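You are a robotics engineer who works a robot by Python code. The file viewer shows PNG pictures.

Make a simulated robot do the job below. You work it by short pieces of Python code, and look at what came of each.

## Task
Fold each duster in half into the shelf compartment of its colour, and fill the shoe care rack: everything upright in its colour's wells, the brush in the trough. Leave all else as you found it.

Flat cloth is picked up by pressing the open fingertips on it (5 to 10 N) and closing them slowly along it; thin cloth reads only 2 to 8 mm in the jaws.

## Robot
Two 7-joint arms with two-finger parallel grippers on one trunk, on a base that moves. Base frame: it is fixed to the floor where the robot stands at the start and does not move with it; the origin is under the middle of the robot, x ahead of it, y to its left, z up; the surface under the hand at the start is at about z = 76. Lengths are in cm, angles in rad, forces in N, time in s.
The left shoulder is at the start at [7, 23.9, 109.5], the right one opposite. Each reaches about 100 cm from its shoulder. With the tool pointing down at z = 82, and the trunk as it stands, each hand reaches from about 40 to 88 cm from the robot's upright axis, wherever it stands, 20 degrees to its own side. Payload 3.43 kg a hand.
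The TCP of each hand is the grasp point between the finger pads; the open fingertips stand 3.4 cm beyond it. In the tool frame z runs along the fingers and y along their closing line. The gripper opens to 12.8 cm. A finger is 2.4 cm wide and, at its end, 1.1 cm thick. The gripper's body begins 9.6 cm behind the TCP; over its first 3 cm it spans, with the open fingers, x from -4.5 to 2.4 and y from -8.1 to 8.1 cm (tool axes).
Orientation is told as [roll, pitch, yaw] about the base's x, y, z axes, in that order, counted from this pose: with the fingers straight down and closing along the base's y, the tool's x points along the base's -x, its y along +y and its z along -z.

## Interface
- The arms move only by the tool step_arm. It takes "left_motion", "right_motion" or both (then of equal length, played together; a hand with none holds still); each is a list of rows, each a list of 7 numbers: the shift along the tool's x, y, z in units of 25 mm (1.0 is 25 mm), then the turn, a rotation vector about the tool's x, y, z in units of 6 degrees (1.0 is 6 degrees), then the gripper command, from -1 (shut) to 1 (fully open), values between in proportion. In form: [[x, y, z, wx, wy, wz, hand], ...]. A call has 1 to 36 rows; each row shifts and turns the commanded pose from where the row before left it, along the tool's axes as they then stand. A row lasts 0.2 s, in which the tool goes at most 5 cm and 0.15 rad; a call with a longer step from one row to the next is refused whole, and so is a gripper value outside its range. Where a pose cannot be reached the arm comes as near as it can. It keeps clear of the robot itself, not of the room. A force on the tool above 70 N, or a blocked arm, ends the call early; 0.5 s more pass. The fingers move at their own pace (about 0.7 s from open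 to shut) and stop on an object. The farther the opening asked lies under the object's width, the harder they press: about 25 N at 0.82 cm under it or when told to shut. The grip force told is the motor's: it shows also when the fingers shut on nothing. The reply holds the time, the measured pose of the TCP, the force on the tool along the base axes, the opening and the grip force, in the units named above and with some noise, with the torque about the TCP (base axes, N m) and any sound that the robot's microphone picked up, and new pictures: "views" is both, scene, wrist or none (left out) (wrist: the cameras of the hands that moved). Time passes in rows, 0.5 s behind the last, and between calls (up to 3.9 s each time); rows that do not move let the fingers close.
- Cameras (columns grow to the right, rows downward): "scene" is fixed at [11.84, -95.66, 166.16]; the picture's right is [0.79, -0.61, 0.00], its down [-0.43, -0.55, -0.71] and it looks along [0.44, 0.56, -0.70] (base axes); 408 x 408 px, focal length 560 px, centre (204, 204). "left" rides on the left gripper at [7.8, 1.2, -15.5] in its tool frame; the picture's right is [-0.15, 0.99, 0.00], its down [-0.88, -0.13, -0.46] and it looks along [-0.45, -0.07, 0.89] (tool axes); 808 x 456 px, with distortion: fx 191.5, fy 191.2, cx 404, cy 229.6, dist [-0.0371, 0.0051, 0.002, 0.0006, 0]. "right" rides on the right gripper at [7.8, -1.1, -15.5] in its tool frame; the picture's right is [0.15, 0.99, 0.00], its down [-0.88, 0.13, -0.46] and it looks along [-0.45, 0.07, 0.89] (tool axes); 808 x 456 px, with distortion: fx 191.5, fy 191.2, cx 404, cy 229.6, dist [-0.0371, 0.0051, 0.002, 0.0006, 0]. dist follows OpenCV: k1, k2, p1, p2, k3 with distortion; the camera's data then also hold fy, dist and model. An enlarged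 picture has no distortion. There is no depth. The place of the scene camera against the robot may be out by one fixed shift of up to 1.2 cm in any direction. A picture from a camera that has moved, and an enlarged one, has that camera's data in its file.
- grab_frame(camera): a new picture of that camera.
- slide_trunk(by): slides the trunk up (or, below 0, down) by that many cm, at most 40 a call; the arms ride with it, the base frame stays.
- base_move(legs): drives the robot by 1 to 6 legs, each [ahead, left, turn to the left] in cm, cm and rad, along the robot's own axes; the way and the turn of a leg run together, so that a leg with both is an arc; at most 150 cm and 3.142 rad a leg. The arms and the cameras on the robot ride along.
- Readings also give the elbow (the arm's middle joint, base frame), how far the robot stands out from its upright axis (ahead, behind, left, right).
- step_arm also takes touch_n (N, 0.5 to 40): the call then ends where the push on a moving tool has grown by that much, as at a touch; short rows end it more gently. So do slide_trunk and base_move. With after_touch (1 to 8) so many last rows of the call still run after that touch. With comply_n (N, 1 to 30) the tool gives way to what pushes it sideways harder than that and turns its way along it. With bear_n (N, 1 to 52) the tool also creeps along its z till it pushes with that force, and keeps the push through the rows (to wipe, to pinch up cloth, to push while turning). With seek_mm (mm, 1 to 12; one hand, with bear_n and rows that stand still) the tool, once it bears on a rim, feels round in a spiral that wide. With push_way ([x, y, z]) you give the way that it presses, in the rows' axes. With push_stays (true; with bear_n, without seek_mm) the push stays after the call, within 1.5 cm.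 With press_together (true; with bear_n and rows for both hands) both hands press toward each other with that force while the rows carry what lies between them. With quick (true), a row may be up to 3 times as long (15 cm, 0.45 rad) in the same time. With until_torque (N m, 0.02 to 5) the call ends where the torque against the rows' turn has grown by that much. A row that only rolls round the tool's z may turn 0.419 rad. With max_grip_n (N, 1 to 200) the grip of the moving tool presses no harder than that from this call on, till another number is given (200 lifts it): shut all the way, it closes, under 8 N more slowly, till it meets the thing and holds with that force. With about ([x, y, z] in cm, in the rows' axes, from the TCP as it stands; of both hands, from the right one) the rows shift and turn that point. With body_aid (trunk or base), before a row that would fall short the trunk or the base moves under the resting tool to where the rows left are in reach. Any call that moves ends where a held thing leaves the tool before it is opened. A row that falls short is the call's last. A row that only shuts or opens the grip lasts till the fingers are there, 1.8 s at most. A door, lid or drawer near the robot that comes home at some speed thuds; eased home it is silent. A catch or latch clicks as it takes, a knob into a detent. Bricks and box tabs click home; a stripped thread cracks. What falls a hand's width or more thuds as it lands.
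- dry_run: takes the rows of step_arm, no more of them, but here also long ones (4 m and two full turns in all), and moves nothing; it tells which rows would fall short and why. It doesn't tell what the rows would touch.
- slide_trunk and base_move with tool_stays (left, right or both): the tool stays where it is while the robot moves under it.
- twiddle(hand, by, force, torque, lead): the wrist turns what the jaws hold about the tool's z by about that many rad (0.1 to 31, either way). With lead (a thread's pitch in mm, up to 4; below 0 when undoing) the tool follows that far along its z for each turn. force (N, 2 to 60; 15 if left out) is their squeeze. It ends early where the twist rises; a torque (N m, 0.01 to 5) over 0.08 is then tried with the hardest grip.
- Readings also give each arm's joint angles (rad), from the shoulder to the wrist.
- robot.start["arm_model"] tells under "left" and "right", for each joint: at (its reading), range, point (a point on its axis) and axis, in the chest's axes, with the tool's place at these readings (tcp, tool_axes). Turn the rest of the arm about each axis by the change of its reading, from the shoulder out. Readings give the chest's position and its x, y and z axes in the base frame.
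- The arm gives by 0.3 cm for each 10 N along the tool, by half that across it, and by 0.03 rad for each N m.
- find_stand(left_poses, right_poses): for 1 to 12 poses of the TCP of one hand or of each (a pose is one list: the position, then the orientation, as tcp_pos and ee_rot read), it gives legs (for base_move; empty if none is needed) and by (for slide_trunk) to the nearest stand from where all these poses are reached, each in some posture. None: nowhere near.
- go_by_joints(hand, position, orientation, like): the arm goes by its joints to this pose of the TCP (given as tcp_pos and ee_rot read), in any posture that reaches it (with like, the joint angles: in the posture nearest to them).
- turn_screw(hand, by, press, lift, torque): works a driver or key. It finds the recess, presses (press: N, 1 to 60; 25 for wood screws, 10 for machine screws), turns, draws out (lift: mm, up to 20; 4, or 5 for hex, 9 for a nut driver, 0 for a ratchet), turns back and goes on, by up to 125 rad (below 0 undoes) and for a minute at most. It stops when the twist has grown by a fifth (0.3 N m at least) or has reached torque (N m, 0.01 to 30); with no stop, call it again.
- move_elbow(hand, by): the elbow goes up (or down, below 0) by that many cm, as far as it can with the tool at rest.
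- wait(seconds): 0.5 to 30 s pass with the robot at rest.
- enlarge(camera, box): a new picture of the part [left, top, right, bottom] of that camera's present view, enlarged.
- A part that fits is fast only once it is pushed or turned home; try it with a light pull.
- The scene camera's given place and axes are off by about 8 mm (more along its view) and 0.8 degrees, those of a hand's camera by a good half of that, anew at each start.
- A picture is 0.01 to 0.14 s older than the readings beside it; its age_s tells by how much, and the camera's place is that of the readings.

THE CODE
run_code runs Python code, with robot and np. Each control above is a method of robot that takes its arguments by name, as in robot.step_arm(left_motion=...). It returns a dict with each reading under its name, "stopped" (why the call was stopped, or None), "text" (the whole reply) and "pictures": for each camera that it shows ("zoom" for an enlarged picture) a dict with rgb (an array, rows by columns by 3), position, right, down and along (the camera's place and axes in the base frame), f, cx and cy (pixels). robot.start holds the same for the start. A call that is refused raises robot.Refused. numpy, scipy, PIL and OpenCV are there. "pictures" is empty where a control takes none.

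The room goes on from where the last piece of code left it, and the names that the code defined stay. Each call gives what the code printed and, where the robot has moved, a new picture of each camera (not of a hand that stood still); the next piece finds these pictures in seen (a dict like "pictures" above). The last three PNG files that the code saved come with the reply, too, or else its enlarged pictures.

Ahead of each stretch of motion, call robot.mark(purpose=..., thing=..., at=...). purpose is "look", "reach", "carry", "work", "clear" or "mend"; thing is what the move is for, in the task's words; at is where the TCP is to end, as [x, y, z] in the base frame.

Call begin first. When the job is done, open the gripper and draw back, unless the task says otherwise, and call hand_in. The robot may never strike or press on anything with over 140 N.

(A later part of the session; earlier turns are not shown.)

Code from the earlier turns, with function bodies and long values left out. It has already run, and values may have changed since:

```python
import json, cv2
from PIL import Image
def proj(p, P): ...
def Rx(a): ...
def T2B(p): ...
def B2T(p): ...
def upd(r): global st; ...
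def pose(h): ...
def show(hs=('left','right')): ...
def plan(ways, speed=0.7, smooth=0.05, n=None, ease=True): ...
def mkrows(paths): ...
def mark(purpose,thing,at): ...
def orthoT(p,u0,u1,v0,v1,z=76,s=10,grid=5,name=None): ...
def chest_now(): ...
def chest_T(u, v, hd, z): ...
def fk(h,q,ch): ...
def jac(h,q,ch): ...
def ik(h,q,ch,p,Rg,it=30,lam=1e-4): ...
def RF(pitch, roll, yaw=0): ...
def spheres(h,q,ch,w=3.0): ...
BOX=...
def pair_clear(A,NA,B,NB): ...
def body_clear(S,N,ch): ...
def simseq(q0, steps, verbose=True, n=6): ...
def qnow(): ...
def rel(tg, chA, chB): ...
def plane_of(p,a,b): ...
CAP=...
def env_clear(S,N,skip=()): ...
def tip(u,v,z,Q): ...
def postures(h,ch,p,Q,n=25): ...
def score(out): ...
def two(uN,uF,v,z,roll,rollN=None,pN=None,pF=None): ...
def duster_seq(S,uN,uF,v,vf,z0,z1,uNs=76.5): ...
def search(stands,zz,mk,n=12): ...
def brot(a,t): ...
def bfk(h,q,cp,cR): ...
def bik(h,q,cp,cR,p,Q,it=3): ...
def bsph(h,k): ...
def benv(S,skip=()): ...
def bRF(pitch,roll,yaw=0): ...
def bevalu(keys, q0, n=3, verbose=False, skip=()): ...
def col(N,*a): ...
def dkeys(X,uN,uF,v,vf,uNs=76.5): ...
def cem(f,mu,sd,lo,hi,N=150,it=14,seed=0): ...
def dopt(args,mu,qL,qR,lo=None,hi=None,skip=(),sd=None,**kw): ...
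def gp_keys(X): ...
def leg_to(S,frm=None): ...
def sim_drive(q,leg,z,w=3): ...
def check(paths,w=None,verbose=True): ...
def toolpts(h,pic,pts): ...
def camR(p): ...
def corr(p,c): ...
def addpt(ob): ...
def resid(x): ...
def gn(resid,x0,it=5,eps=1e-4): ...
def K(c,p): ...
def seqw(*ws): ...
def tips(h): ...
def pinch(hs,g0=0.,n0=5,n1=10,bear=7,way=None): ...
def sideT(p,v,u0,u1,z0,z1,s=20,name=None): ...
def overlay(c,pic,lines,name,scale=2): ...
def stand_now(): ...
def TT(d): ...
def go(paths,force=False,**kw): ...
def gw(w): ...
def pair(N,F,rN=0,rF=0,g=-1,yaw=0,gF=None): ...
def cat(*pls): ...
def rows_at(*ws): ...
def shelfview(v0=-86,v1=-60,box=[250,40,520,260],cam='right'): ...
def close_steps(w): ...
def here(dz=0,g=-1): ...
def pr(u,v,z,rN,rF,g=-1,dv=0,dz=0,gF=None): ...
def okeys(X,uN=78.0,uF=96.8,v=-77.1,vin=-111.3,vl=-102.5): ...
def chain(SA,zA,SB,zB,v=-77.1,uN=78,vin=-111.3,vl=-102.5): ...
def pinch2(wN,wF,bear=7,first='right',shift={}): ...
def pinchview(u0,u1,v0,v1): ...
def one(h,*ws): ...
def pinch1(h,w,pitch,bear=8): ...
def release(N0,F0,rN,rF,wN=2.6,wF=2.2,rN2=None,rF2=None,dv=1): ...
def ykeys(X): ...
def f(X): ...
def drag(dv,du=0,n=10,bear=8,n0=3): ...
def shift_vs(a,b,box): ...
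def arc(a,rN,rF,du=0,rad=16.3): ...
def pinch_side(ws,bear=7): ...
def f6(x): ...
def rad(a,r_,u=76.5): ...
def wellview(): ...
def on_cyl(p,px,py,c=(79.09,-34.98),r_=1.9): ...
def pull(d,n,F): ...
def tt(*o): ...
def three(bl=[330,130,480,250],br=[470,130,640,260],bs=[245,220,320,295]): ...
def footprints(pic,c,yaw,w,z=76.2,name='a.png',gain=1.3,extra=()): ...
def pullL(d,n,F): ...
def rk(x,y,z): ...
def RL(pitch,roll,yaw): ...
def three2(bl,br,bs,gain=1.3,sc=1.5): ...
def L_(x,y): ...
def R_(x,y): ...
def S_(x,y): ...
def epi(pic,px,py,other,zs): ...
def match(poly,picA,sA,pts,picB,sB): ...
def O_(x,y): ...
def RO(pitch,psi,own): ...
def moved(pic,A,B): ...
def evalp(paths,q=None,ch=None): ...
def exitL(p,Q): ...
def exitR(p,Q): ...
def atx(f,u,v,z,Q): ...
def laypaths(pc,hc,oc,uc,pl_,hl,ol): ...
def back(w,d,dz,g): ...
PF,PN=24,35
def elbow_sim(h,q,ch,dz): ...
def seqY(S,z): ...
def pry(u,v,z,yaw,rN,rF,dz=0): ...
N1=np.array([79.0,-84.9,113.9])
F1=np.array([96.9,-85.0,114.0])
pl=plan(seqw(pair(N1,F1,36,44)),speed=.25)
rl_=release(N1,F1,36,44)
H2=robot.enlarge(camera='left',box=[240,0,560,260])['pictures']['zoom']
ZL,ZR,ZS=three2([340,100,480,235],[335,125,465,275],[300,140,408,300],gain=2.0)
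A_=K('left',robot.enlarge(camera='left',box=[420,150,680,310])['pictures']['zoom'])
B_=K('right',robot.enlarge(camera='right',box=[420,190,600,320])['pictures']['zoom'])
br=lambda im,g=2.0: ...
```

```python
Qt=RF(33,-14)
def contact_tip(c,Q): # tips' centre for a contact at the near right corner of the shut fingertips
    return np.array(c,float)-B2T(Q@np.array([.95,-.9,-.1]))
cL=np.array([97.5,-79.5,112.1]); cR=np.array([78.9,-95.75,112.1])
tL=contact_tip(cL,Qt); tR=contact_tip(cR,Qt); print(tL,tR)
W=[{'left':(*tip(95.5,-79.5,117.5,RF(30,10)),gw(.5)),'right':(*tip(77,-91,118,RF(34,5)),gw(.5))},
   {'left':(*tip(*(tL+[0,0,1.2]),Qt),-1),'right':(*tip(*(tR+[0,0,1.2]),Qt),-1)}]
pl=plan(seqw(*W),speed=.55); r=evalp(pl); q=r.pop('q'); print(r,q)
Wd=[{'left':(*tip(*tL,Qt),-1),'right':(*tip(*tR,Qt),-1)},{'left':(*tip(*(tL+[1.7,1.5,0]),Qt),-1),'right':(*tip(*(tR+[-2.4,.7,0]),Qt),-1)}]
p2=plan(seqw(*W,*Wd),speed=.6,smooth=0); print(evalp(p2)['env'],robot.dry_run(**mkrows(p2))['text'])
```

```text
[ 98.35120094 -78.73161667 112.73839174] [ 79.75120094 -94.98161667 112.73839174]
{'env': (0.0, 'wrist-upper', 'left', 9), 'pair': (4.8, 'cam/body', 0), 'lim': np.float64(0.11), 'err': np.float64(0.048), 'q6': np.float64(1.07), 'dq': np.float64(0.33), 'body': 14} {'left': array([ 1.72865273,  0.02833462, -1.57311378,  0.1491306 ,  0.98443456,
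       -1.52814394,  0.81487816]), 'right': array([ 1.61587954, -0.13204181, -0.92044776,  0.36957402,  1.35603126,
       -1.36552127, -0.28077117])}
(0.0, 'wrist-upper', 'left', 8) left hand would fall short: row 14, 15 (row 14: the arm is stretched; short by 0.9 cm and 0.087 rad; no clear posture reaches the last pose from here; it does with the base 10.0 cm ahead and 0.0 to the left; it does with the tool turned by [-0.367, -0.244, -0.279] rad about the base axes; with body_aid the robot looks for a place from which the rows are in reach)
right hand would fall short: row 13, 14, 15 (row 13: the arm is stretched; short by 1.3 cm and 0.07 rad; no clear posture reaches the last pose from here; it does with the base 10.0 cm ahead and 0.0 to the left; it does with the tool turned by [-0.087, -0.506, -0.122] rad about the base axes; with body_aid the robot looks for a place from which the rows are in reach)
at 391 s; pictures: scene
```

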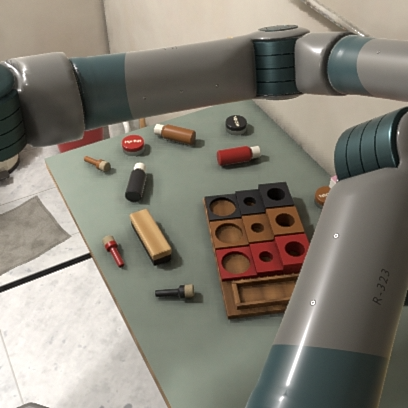

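```python
Qt=RO(47,-15,-19); print(B2T(Qt[:,0]).round(2),B2T(Qt[:,1]).round(2))
tL=contact_tip(cL,Qt); tR=contact_tip(cR,Qt); print(tL,tR)
W=[{'left':(*tip(95,-80,118,RO(48,-35,10)),gw(.5)),'right':(*tip(77,-90,118,RO(48,-28,5)),gw(.5))},
   {'left':(*tip(*(tL+[0,0,1.2]),Qt),-1),'right':(*tip(*(tR+[0,0,1.2]),Qt),-1)}]
pl=plan(seqw(*W),speed=.55); r=evalp(pl); q=r.pop('q'); print(r,q)
Wd=[{'left':(*tip(*tL,Qt),-1),'right':(*tip(*tR,Qt),-1)},{'left':(*tip(*(tL+[1.7,1.5,0]),Qt),-1),'right':(*tip(*(tR+[-2.4,.7,0]),Qt),-1)}]
p2=plan(seqw(*W,*Wd),speed=.6,smooth=0); print(evalp(p2)['env'],robot.dry_run(**mkrows(p2))['text'])
```

```text
[-0.54  0.48 -0.69] [0.46 0.86 0.24]
[ 98.49558993 -79.20598225 112.90302818] [ 79.89558993 -95.45598225 112.90302818]
{'env': (4.0, 'wrist-upper', 'left', 9), 'pair': (4.4, 'cam/body', 2), 'lim': np.float64(0.36), 'err': np.float64(0.0), 'q6': np.float64(1.06), 'dq': np.float64(0.06), 'body': 15} {'left': array([ 1.68661244,  0.4974282 , -1.53531156,  1.10560602,  0.86545567,
       -1.36054377,  0.85293686]), 'right': array([ 1.4629592 , -0.02146872, -0.95749111,  0.91475204,  0.872852  ,
       -1.17164251,  0.59390845])}
(4.0, 'wrist-upper', 'left', 8) every row is in reach
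at 391 s; pictures: scene
```

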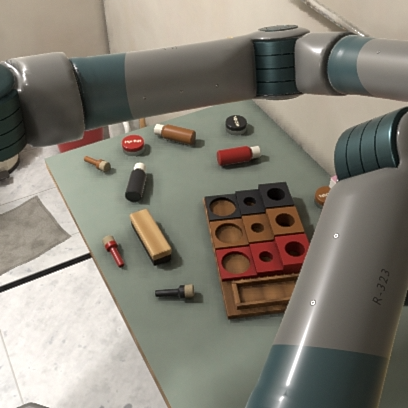

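```python
mark('work','green and yellow dusters',tip(*tR,Qt)[0])
go(pl)
ZL,ZR,ZS=three2([330,140,490,260],[320,140,480,260],[300,140,408,300],gain=2.0)
def dots(pic,P,name,g=2.0):
    im=cv2.resize(br(pic['rgb'],g),None,fx=2,fy=2,interpolation=cv2.INTER_CUBIC)
    for p in P: x,y=proj(pic,T2B(p))*2+.5; cv2.circle(im,(int(x),int(y)),6,(255,0,255),2)
    Image.fromarray(im).save(name)
dots(ZL,[cL],'a.png'); dots(ZR,[cR],'b.png')
Image.fromarray(np.hstack([br(orthoT(ZL,88,104,-84,-70,112.1,36,2)),br(orthoT(ZR,70,86,-100,-86,112.1,36,2))])).save('c.png')
```

```text
rows 18 env (4.0, 'wrist-upper', 'left', 9) pair (4.4, 'cam/body', 2) lim 0.36 err 0.0002 {'l': [71.0, -42.0, 128.0], 'r': [29.0, -87.0, 121.0]}
t 394.6 stopped: None base [1.65, -38.59, -0.976] chest z 123.62
  left T [ 95.96 -78.55 116.39] rpy [ 19.2 -43.9 -41.6] F [-0.4  0.2 -0.1] w 0.0 gf 20.3 elb [ 71. -41. 128.] q [ 1.69  0.51 -1.53  1.13  0.86 -1.37  0.86]
  right T [ 77.58 -94.79 116.43] rpy [ 19.2 -43.9 -42. ] F [ 0.4 -0.4 -0.4] w 0.0 gf 19.6 elb [ 29. -88. 121.] q [ 1.47 -0.02 -0.96  0.93  0.86 -1.18  0.61]
  tips {'l': [98.36, -79.19, 114.08], 'r': [79.98, -95.45, 114.12]}
at 395 s; pictures: scene, right, left, a.png, b.png, c.png
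```

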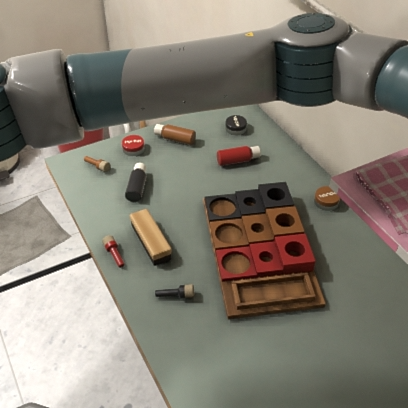

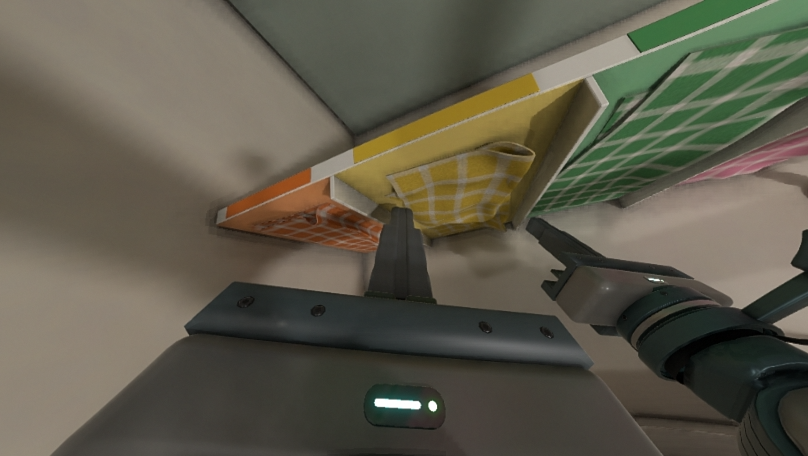

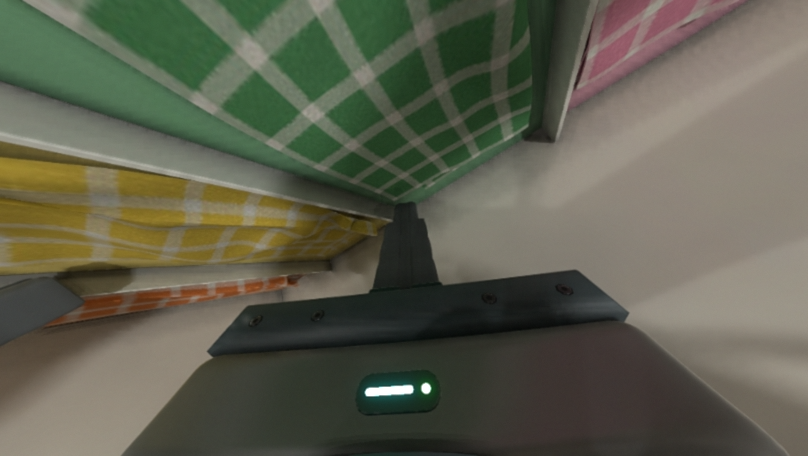

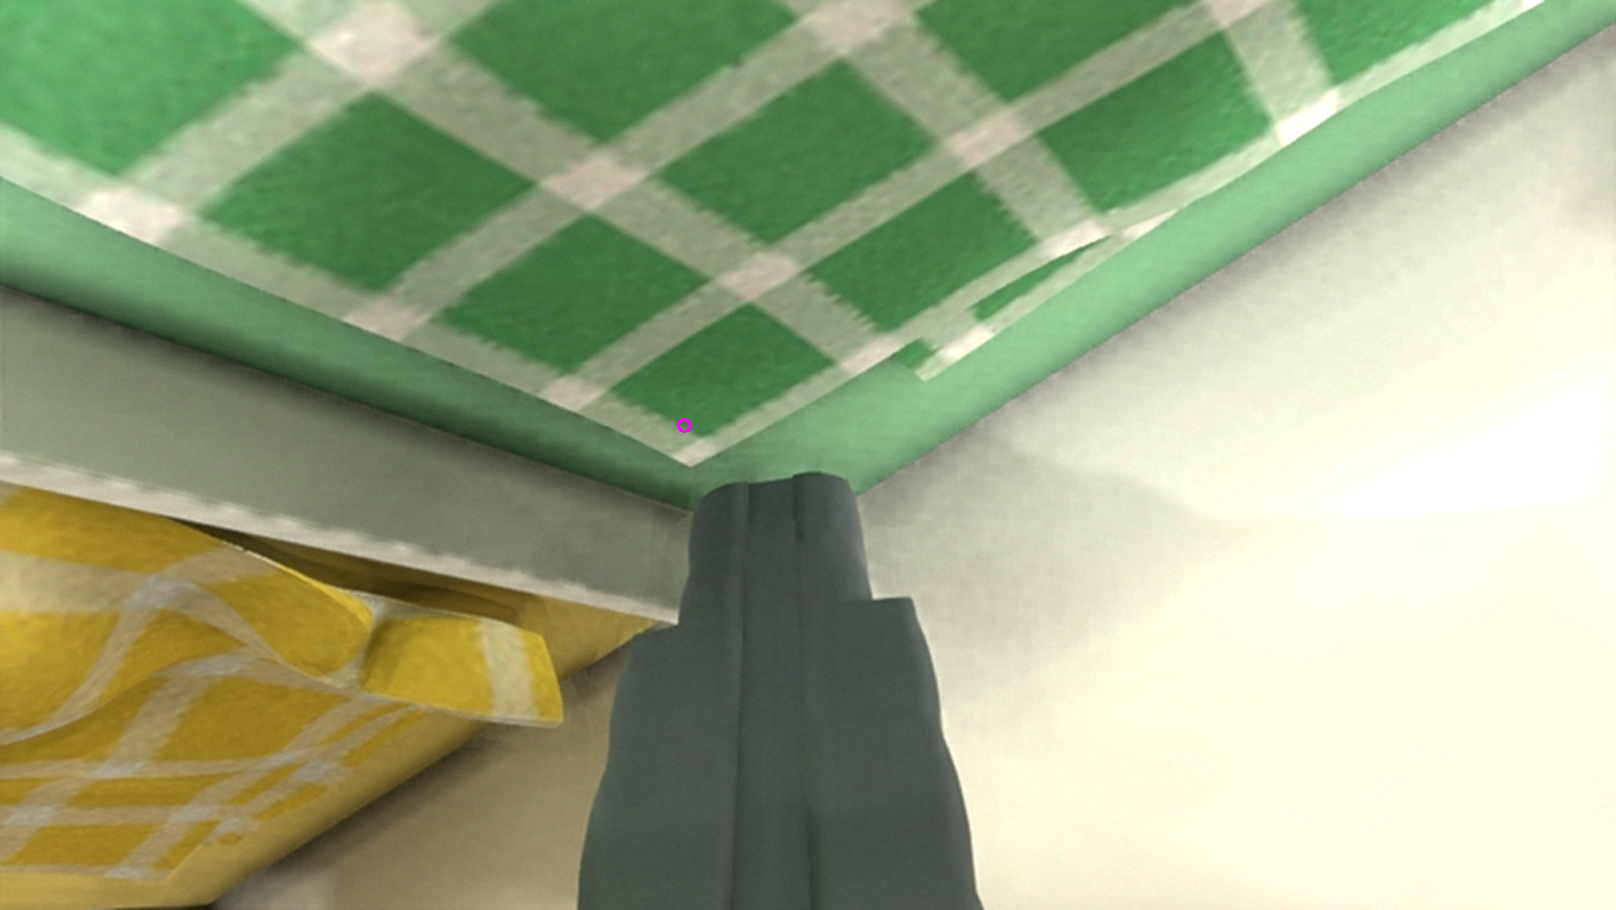

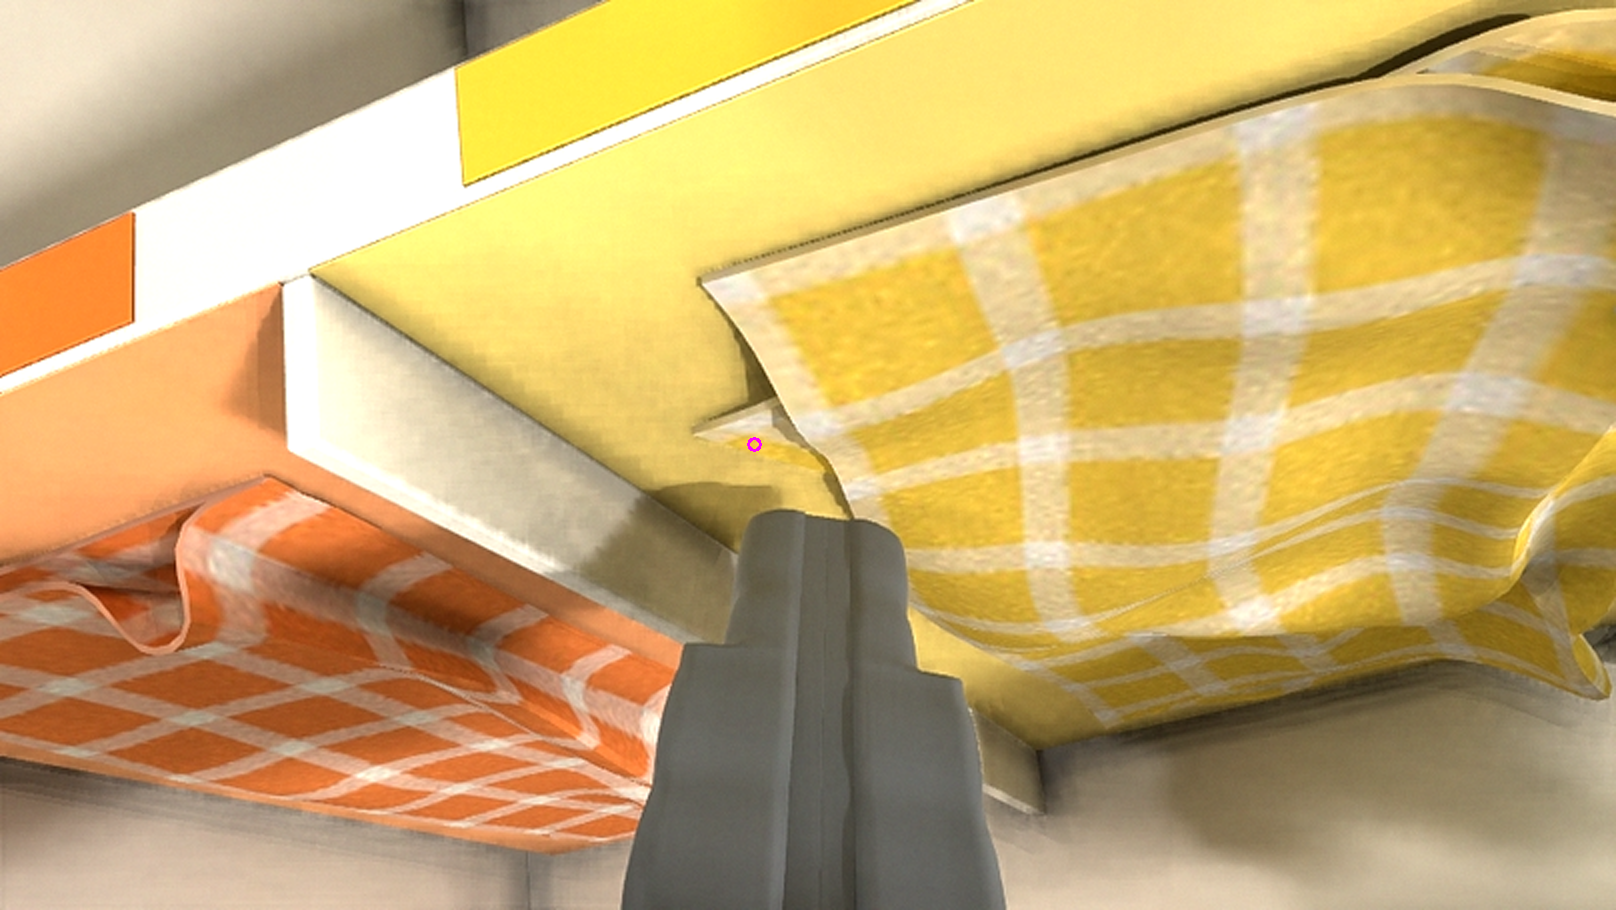

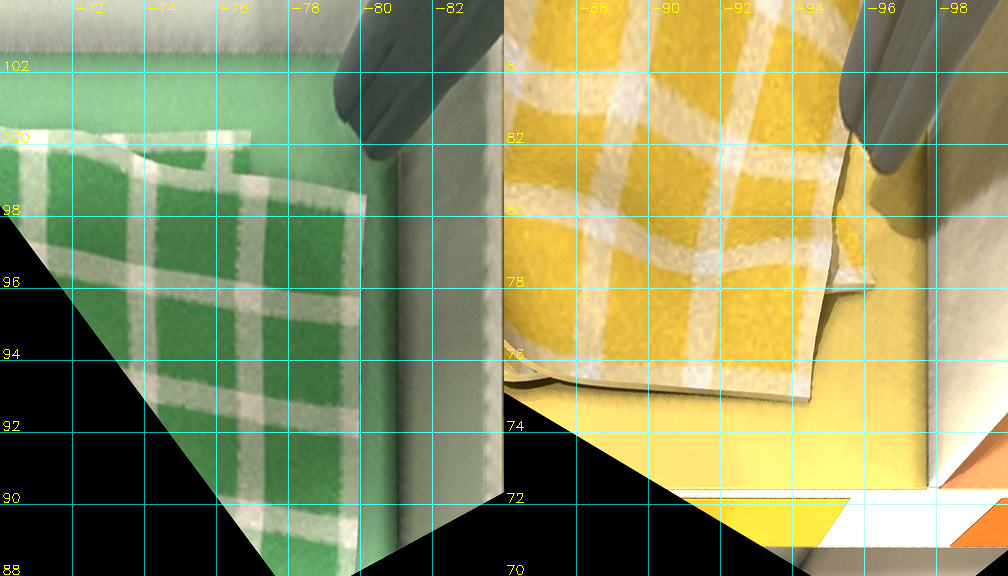

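```python
cL=np.array([97.6,-79.5,112.1]); cR=np.array([78.6,-95.85,112.1]); tL=contact_tip(cL,Qt); tR=contact_tip(cR,Qt)
go(plan({'left':[(*tip(*(tL+[0,0,.25]),Qt),-1)],'right':[(*tip(*(tR+[0,0,.25]),Qt),-1)]},n=3,ease=False))
n=8; rows={}
for h,d in(('left',[1.75,1.75,0]),('right',[-2.5,.35,0])):
    s=(pose(h)[1].T@T2B(np.array(d)/n)/2.5).tolist(); rows[h+'_motion']=[[0,0,0,0,0,0,-1.]]*4+[s+[0,0,0,-1.]]*n
r=upd(robot.step_arm(bear_n=4,push_way=(Qt.T@np.array([0,0,-1.])).tolist(),**rows)); show(); print(tips('left').round(2),tips('right').round(2))
mark('clear','green and yellow dusters',pose('right')[0]+[0,0,3])
go(rows_at(here(.6),here(1.6),here(2.6)))
ZL,ZR,ZS=three2([300,110,560,280],[320,120,560,270],[300,140,408,300],gain=2.0)
Image.fromarray(np.hstack([br(orthoT(ZL,84,104,-84,-64,112.1,26,2))[:520],br(orthoT(ZR,70,90,-100,-80,112.1,26,2))[:520]])).save('c.png')
```

```text
rows 3 env (6.2, 'cam-shelf', 'left', 2) pair (7.4, 'body/body', 0) lim 0.38 err 0.0001 {'l': [71.0, -42.0, 128.0], 'r': [29.0, -88.0, 120.0]}
t 395.8 stopped: None base [1.65, -38.59, -0.976] chest z 123.62
  left T [ 96.2  -78.68 115.65] rpy [ 19.1 -43.8 -42.3] F [ 0.4 -0.4  0.8] w 0.0 gf 19.1 elb [ 71. -41. 128.] q [ 1.68  0.52 -1.52  1.13  0.86 -1.35  0.86]
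  right T [ 77.09 -95.02 115.73] rpy [ 19.  -43.8 -41.5] F [-1.  -0.7  0.4] w 0.0 gf 19.3 elb [ 28. -88. 120.] q [ 1.45 -0.01 -0.96  0.96  0.86 -1.18  0.61]
  tips {'l': [98.6, -79.35, 113.33], 'r': [79.49, -95.66, 113.41]}
t 398.8 stopped: None base [1.65, -38.59, -0.976] chest z 123.63
  left T [ 97.93 -76.86 115.38] rpy [ 19.  -44.1 -42.1] F [-1.3 -1.4  4.3] w 0.0 gf 19.4 elb [ 71. -40. 127.] q [ 1.66  0.55 -1.51  1.13  0.85 -1.33  0.83]
  right T [ 74.64 -94.67 115.39] rpy [ 19.2 -44.2 -41.6] F [2.  0.9 4.4] w 0.0 gf 19.5 elb [ 26. -90. 119.] q [ 1.41  0.06 -0.96  1.11  0.84 -1.23  0.67]
[100.34 -77.54 113.07] [ 77.06 -95.32 113.09]
rows 3 env (5.0, 'finger-bwall', 'left', 0) pair (11.4, 'wrist/body', 0) lim 0.44 err 0.0002 {'l': [71.0, -40.0, 128.0], 'r': [27.0, -89.0, 120.0]}
t 400.0 stopped: None base [1.65, -38.59, -0.976] chest z 123.61
  left T [ 97.99 -76.73 117.74] rpy [ 19.  -43.7 -42. ] F [ 0.2 -0.4 -0.2] w 0.0 gf 19.1 elb [ 71. -40. 129.] q [ 1.69  0.55 -1.5   1.11  0.87 -1.36  0.79]
  right T [ 74.65 -94.66 117.68] rpy [ 19.  -43.7 -41.3] F [-0.6 -0.5  0.2] w 0.0 gf 19.8 elb [ 27. -90. 120.] q [ 1.44  0.05 -0.94  1.09  0.86 -1.26  0.66]
  tips {'l': [100.38, -77.4, 115.42], 'r': [77.05, -95.29, 115.36]}
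at 400 s; pictures: scene, right, left, a.png, b.png, c.png
```

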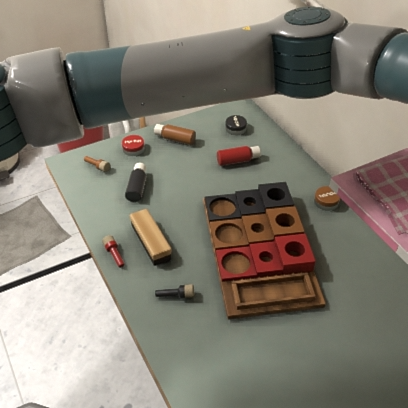

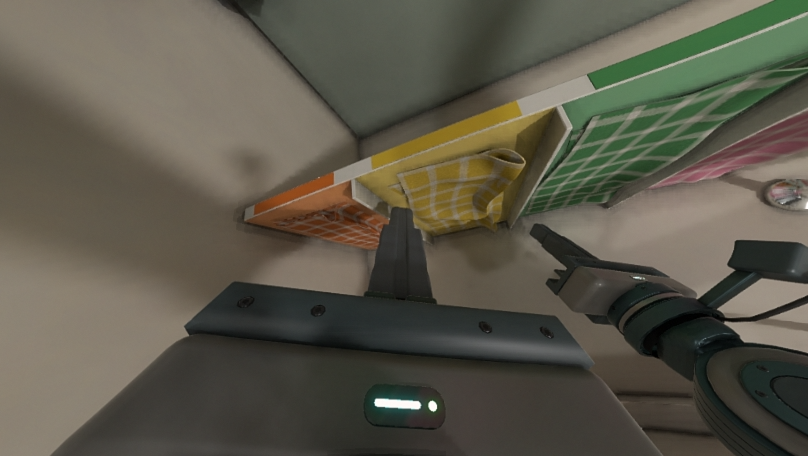

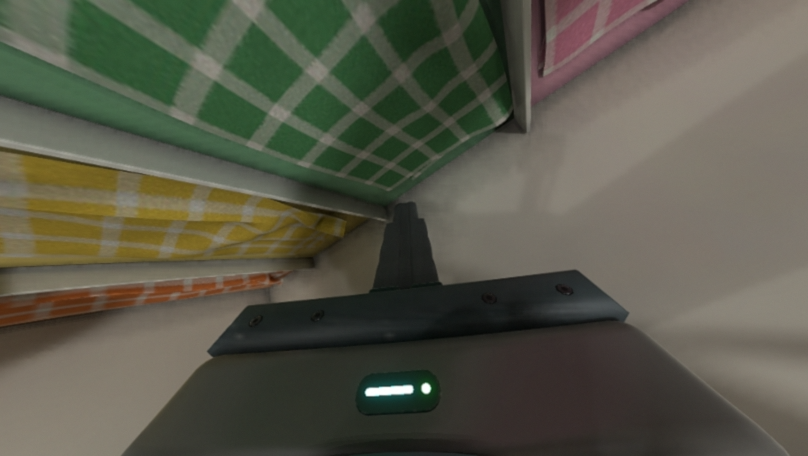

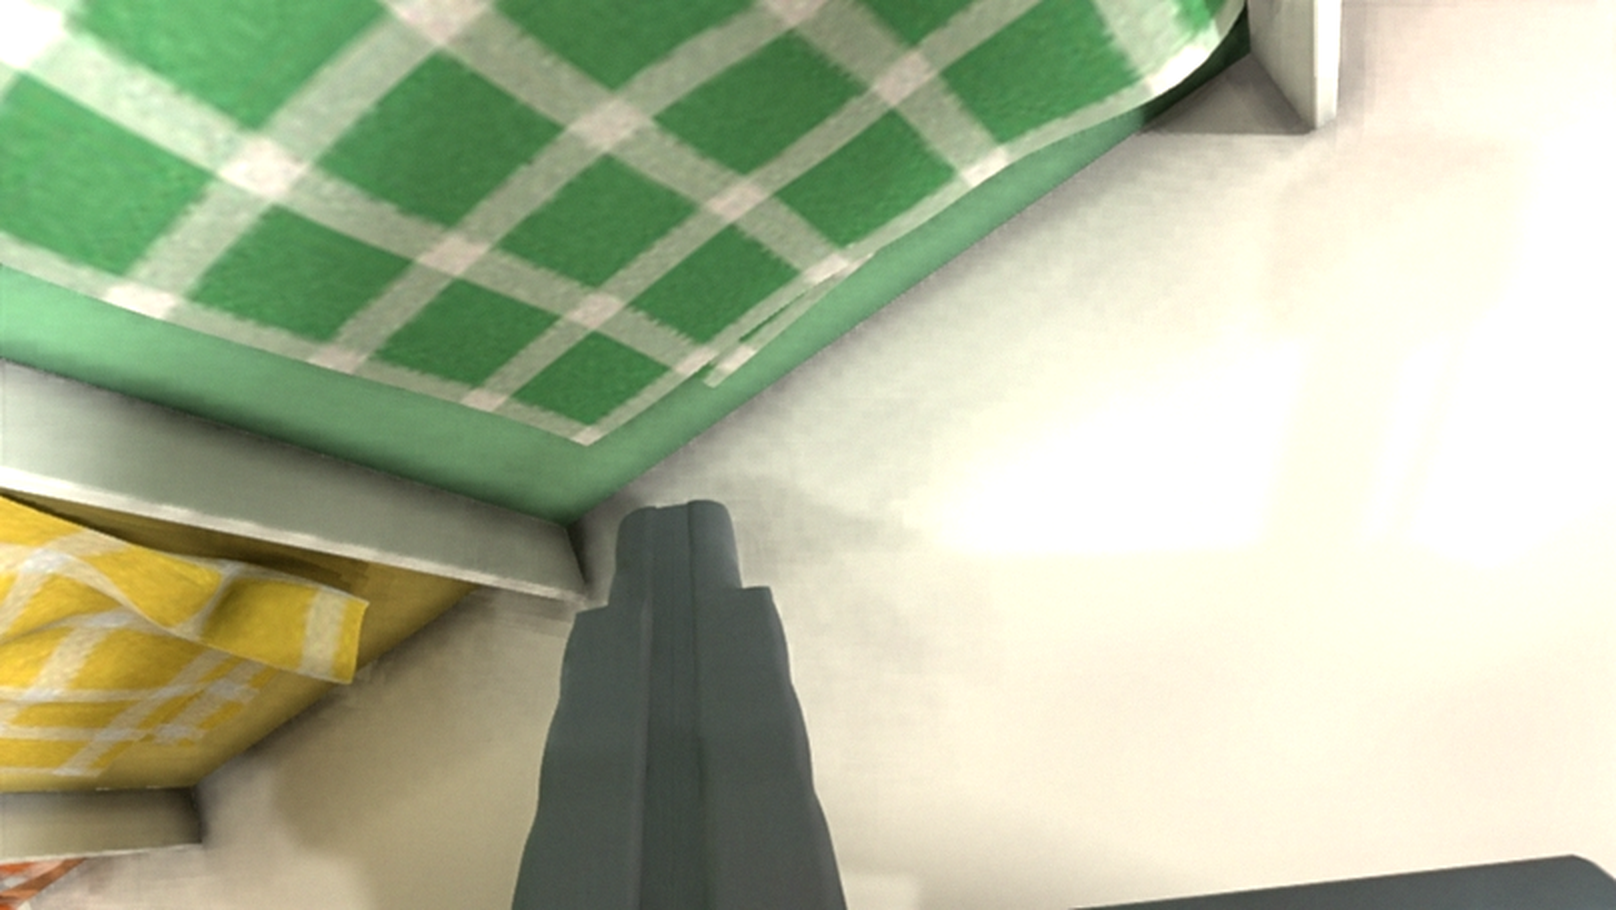

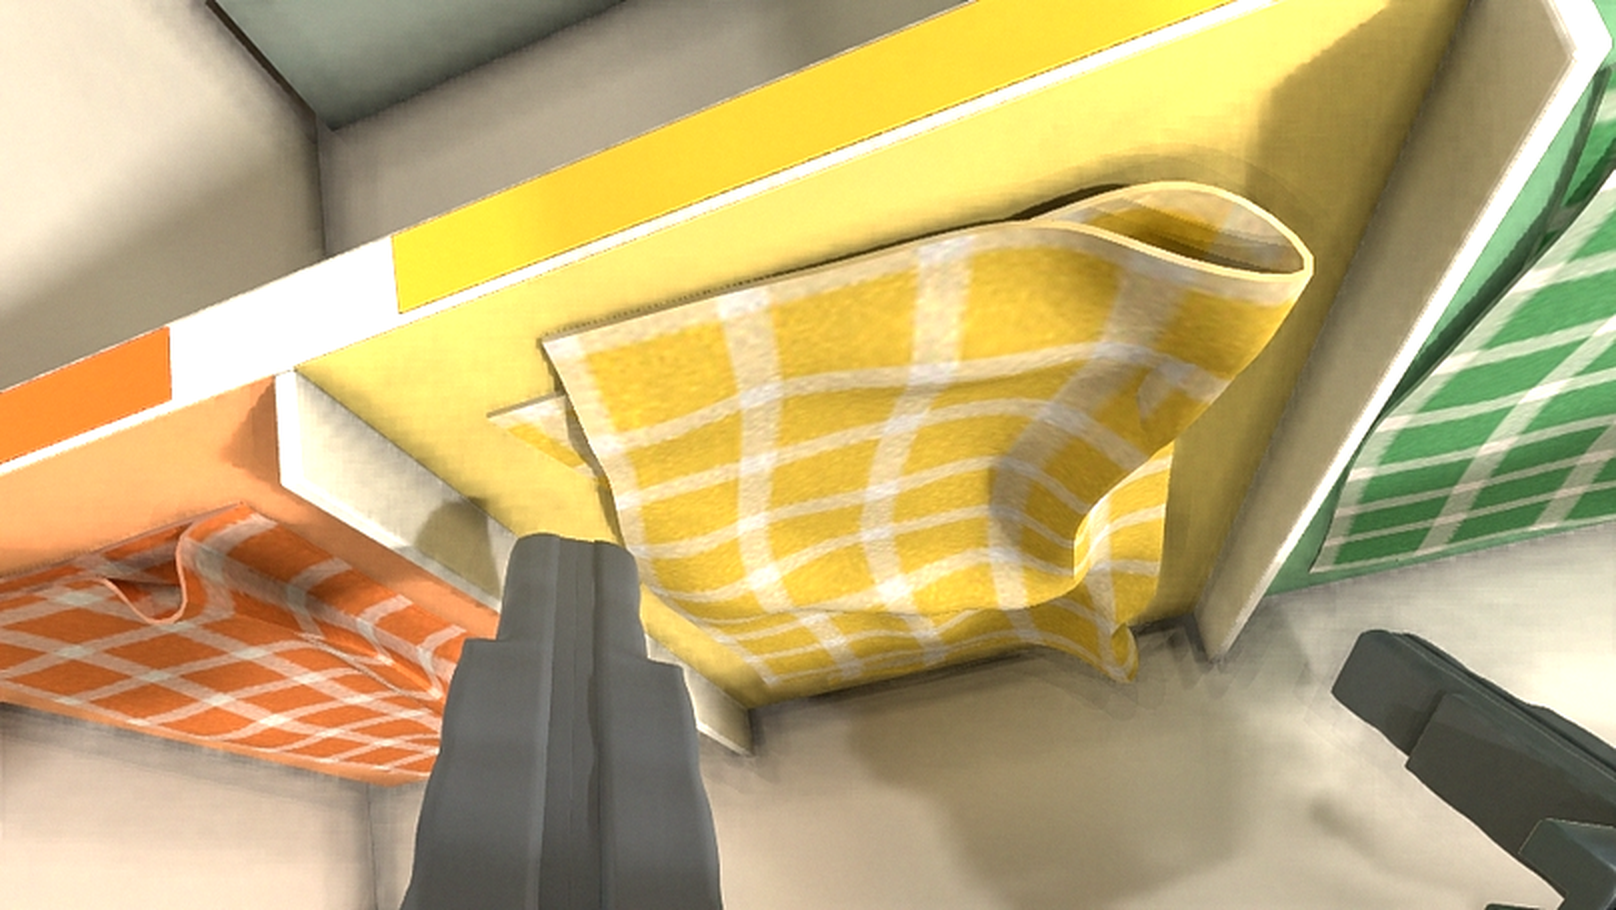

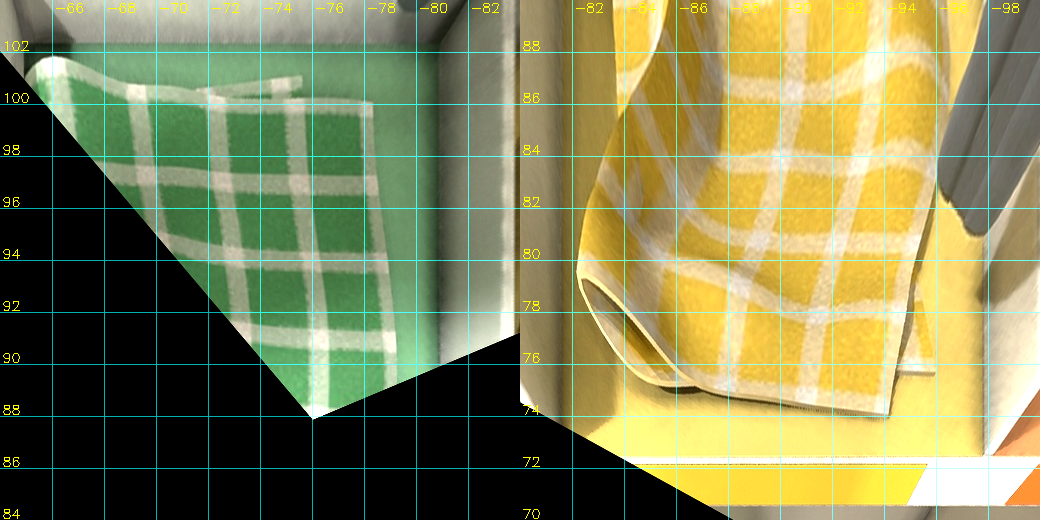

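```python
show()
print(BOX); print(CAP)
r=robot.grab_frame(camera='scene')
from PIL import Image
Image.fromarray(r['pictures']['scene']['rgb']).resize((1020,1020),Image.LANCZOS).save('s.png')
```

```text
t 400.0 stopped: None base [1.65, -38.59, -0.976] chest z 123.61
  left T [ 97.99 -76.73 117.74] rpy [ 19.  -43.7 -42. ] F [ 0.2 -0.4 -0.2] w 0.0 gf 19.1 elb [ 71. -40. 129.] q [ 1.69  0.55 -1.5   1.11  0.87 -1.36  0.79]
  right T [ 74.65 -94.66 117.68] rpy [ 19.  -43.7 -41.3] F [-0.6 -0.5  0.2] w 0.0 gf 19.8 elb [ 27. -90. 120.] q [ 1.44  0.05 -0.94  1.09  0.86 -1.26  0.66]
{'table': ([43.3, -117, 72], [104, 22, 76]), 'shelf': ([72.3, -116, 110], [104, -48.3, 112.3]), 'upper': ([72, -116, 146], [104, -48, 149]), 'rwall': ([-200, -140, 0], [200, -114.3, 300]), 'bwall': ([102.6, -200, 0], [130, 200, 300]), 'shirts': ([48, -116, 76], [70, -96, 83]), 'rack': ([64, -43, 76], [90, -10, 81.5])}
{'strut1': ([103, -49.7, 98.5], [85, -49.7, 110.5], 0.7), 'strut2': ([103, -49.7, 134.7], [85, -49.7, 146.7], 0.7), 'strut3': ([103, -114, 134.7], [85, -114, 146.7], 0.7), 'rail': ([96.1, -45.8, 118], [96.1, 16, 118], 1.0)}
at 400 s; pictures: s.png
```

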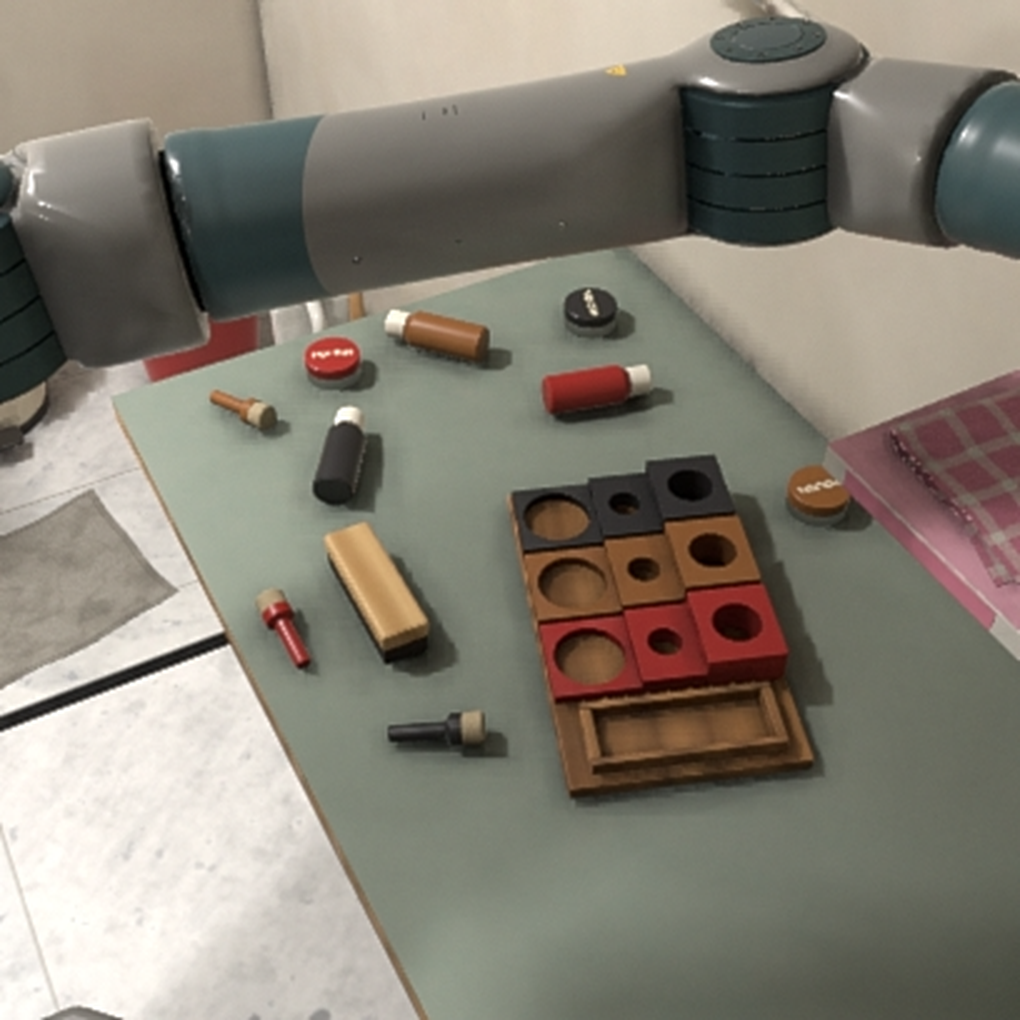

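```python
def zs(box,n=4,name=None,scale=2.5):
    ims=[]
    for i in range(n):
        r=robot.enlarge(camera='scene',box=box)
        p=r['pictures']['zoom']; ims.append(p['rgb'].astype(float))
    p=dict(p); p['rgb']=np.clip(np.mean(ims,0),0,255).astype(np.uint8)
    P=K('scene',p)
    if name:
        im=Image.fromarray(p['rgb']); im.resize((int(im.width*scale),int(im.height*scale)),Image.LANCZOS).save(name)
    return P
A1=zs([70,105,170,205],name='a1.png')
A2=zs([90,195,210,315],name='a2.png')
A3=zs([195,100,295,200],name='a3.png')
print(A1.keys(), A1['rgb'].shape)
```

```text
dict_keys(['position', 'right', 'down', 'along', 'f', 'cx', 'cy', 'age_s', 'rgb']) (408, 408, 3)
at 400 s; pictures: a1.png, a2.png, a3.png
```

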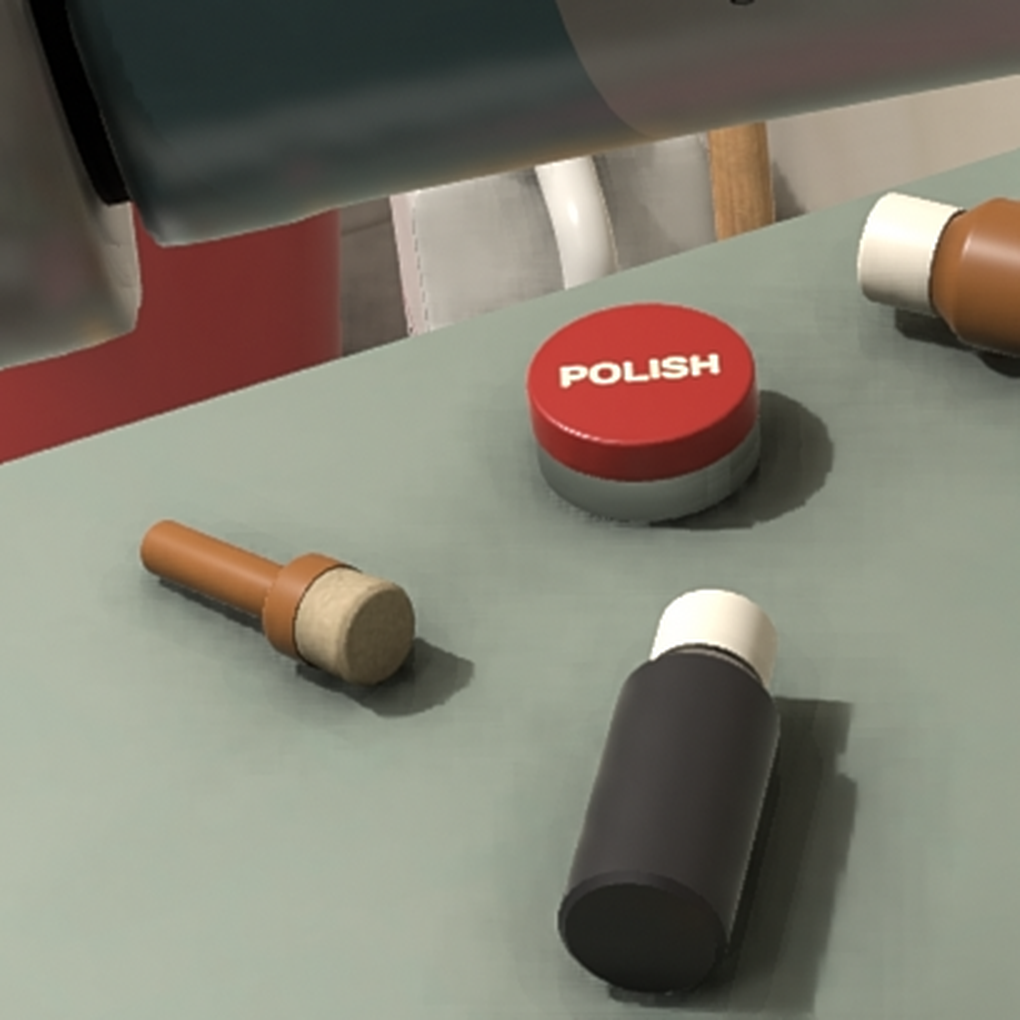

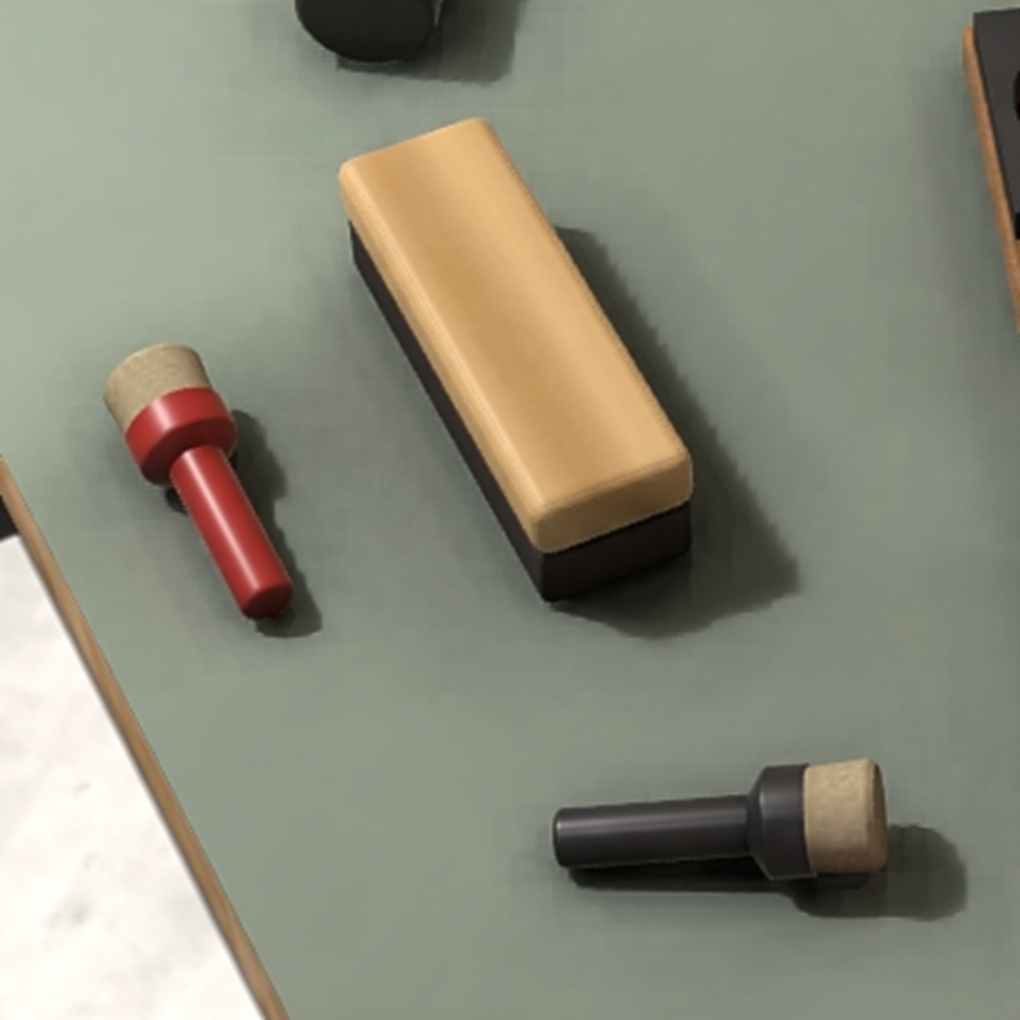

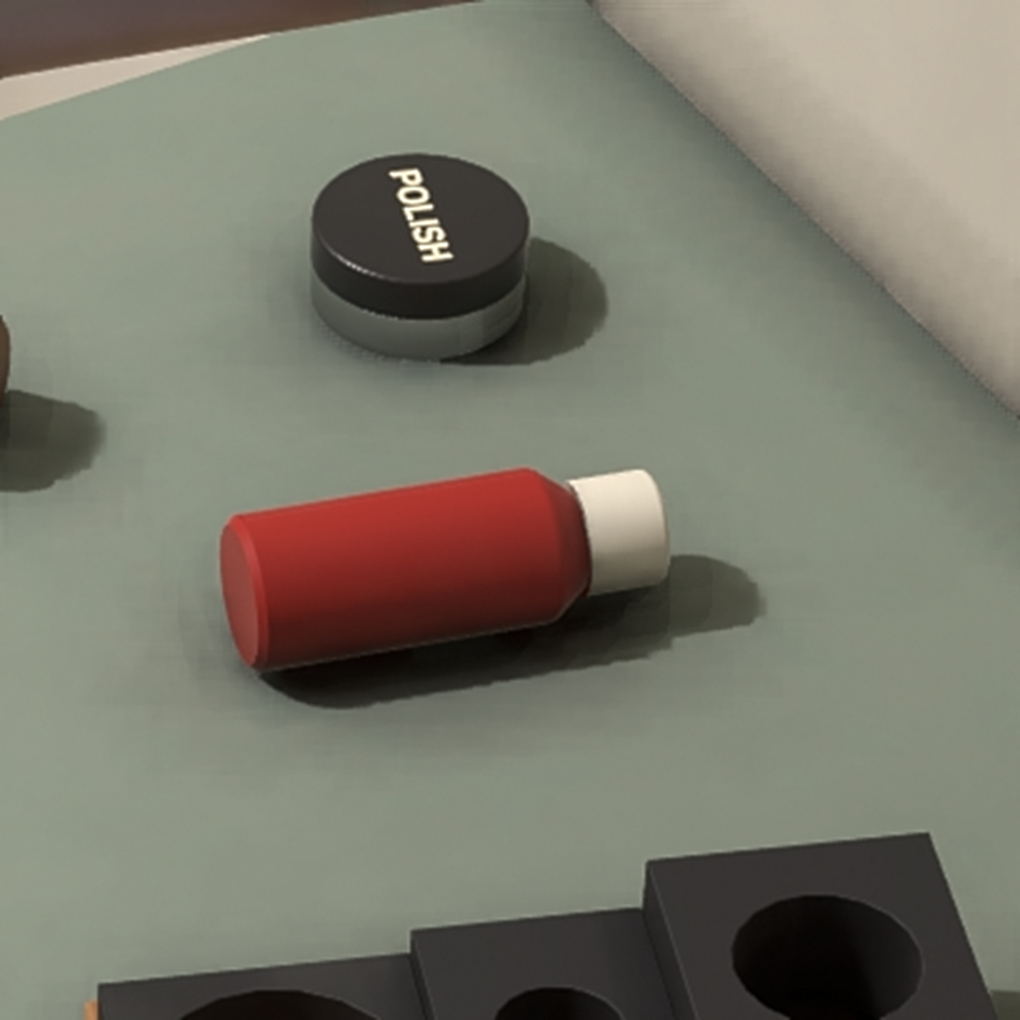

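```python
A4=zs([195,175,345,325],name='a4.png')
A5=zs([140,100,210,170],name='a5.png')
A6=zs([255,160,355,260],name='a6.png')
```

```text
at 400 s; pictures: a4.png, a5.png, a6.png
```

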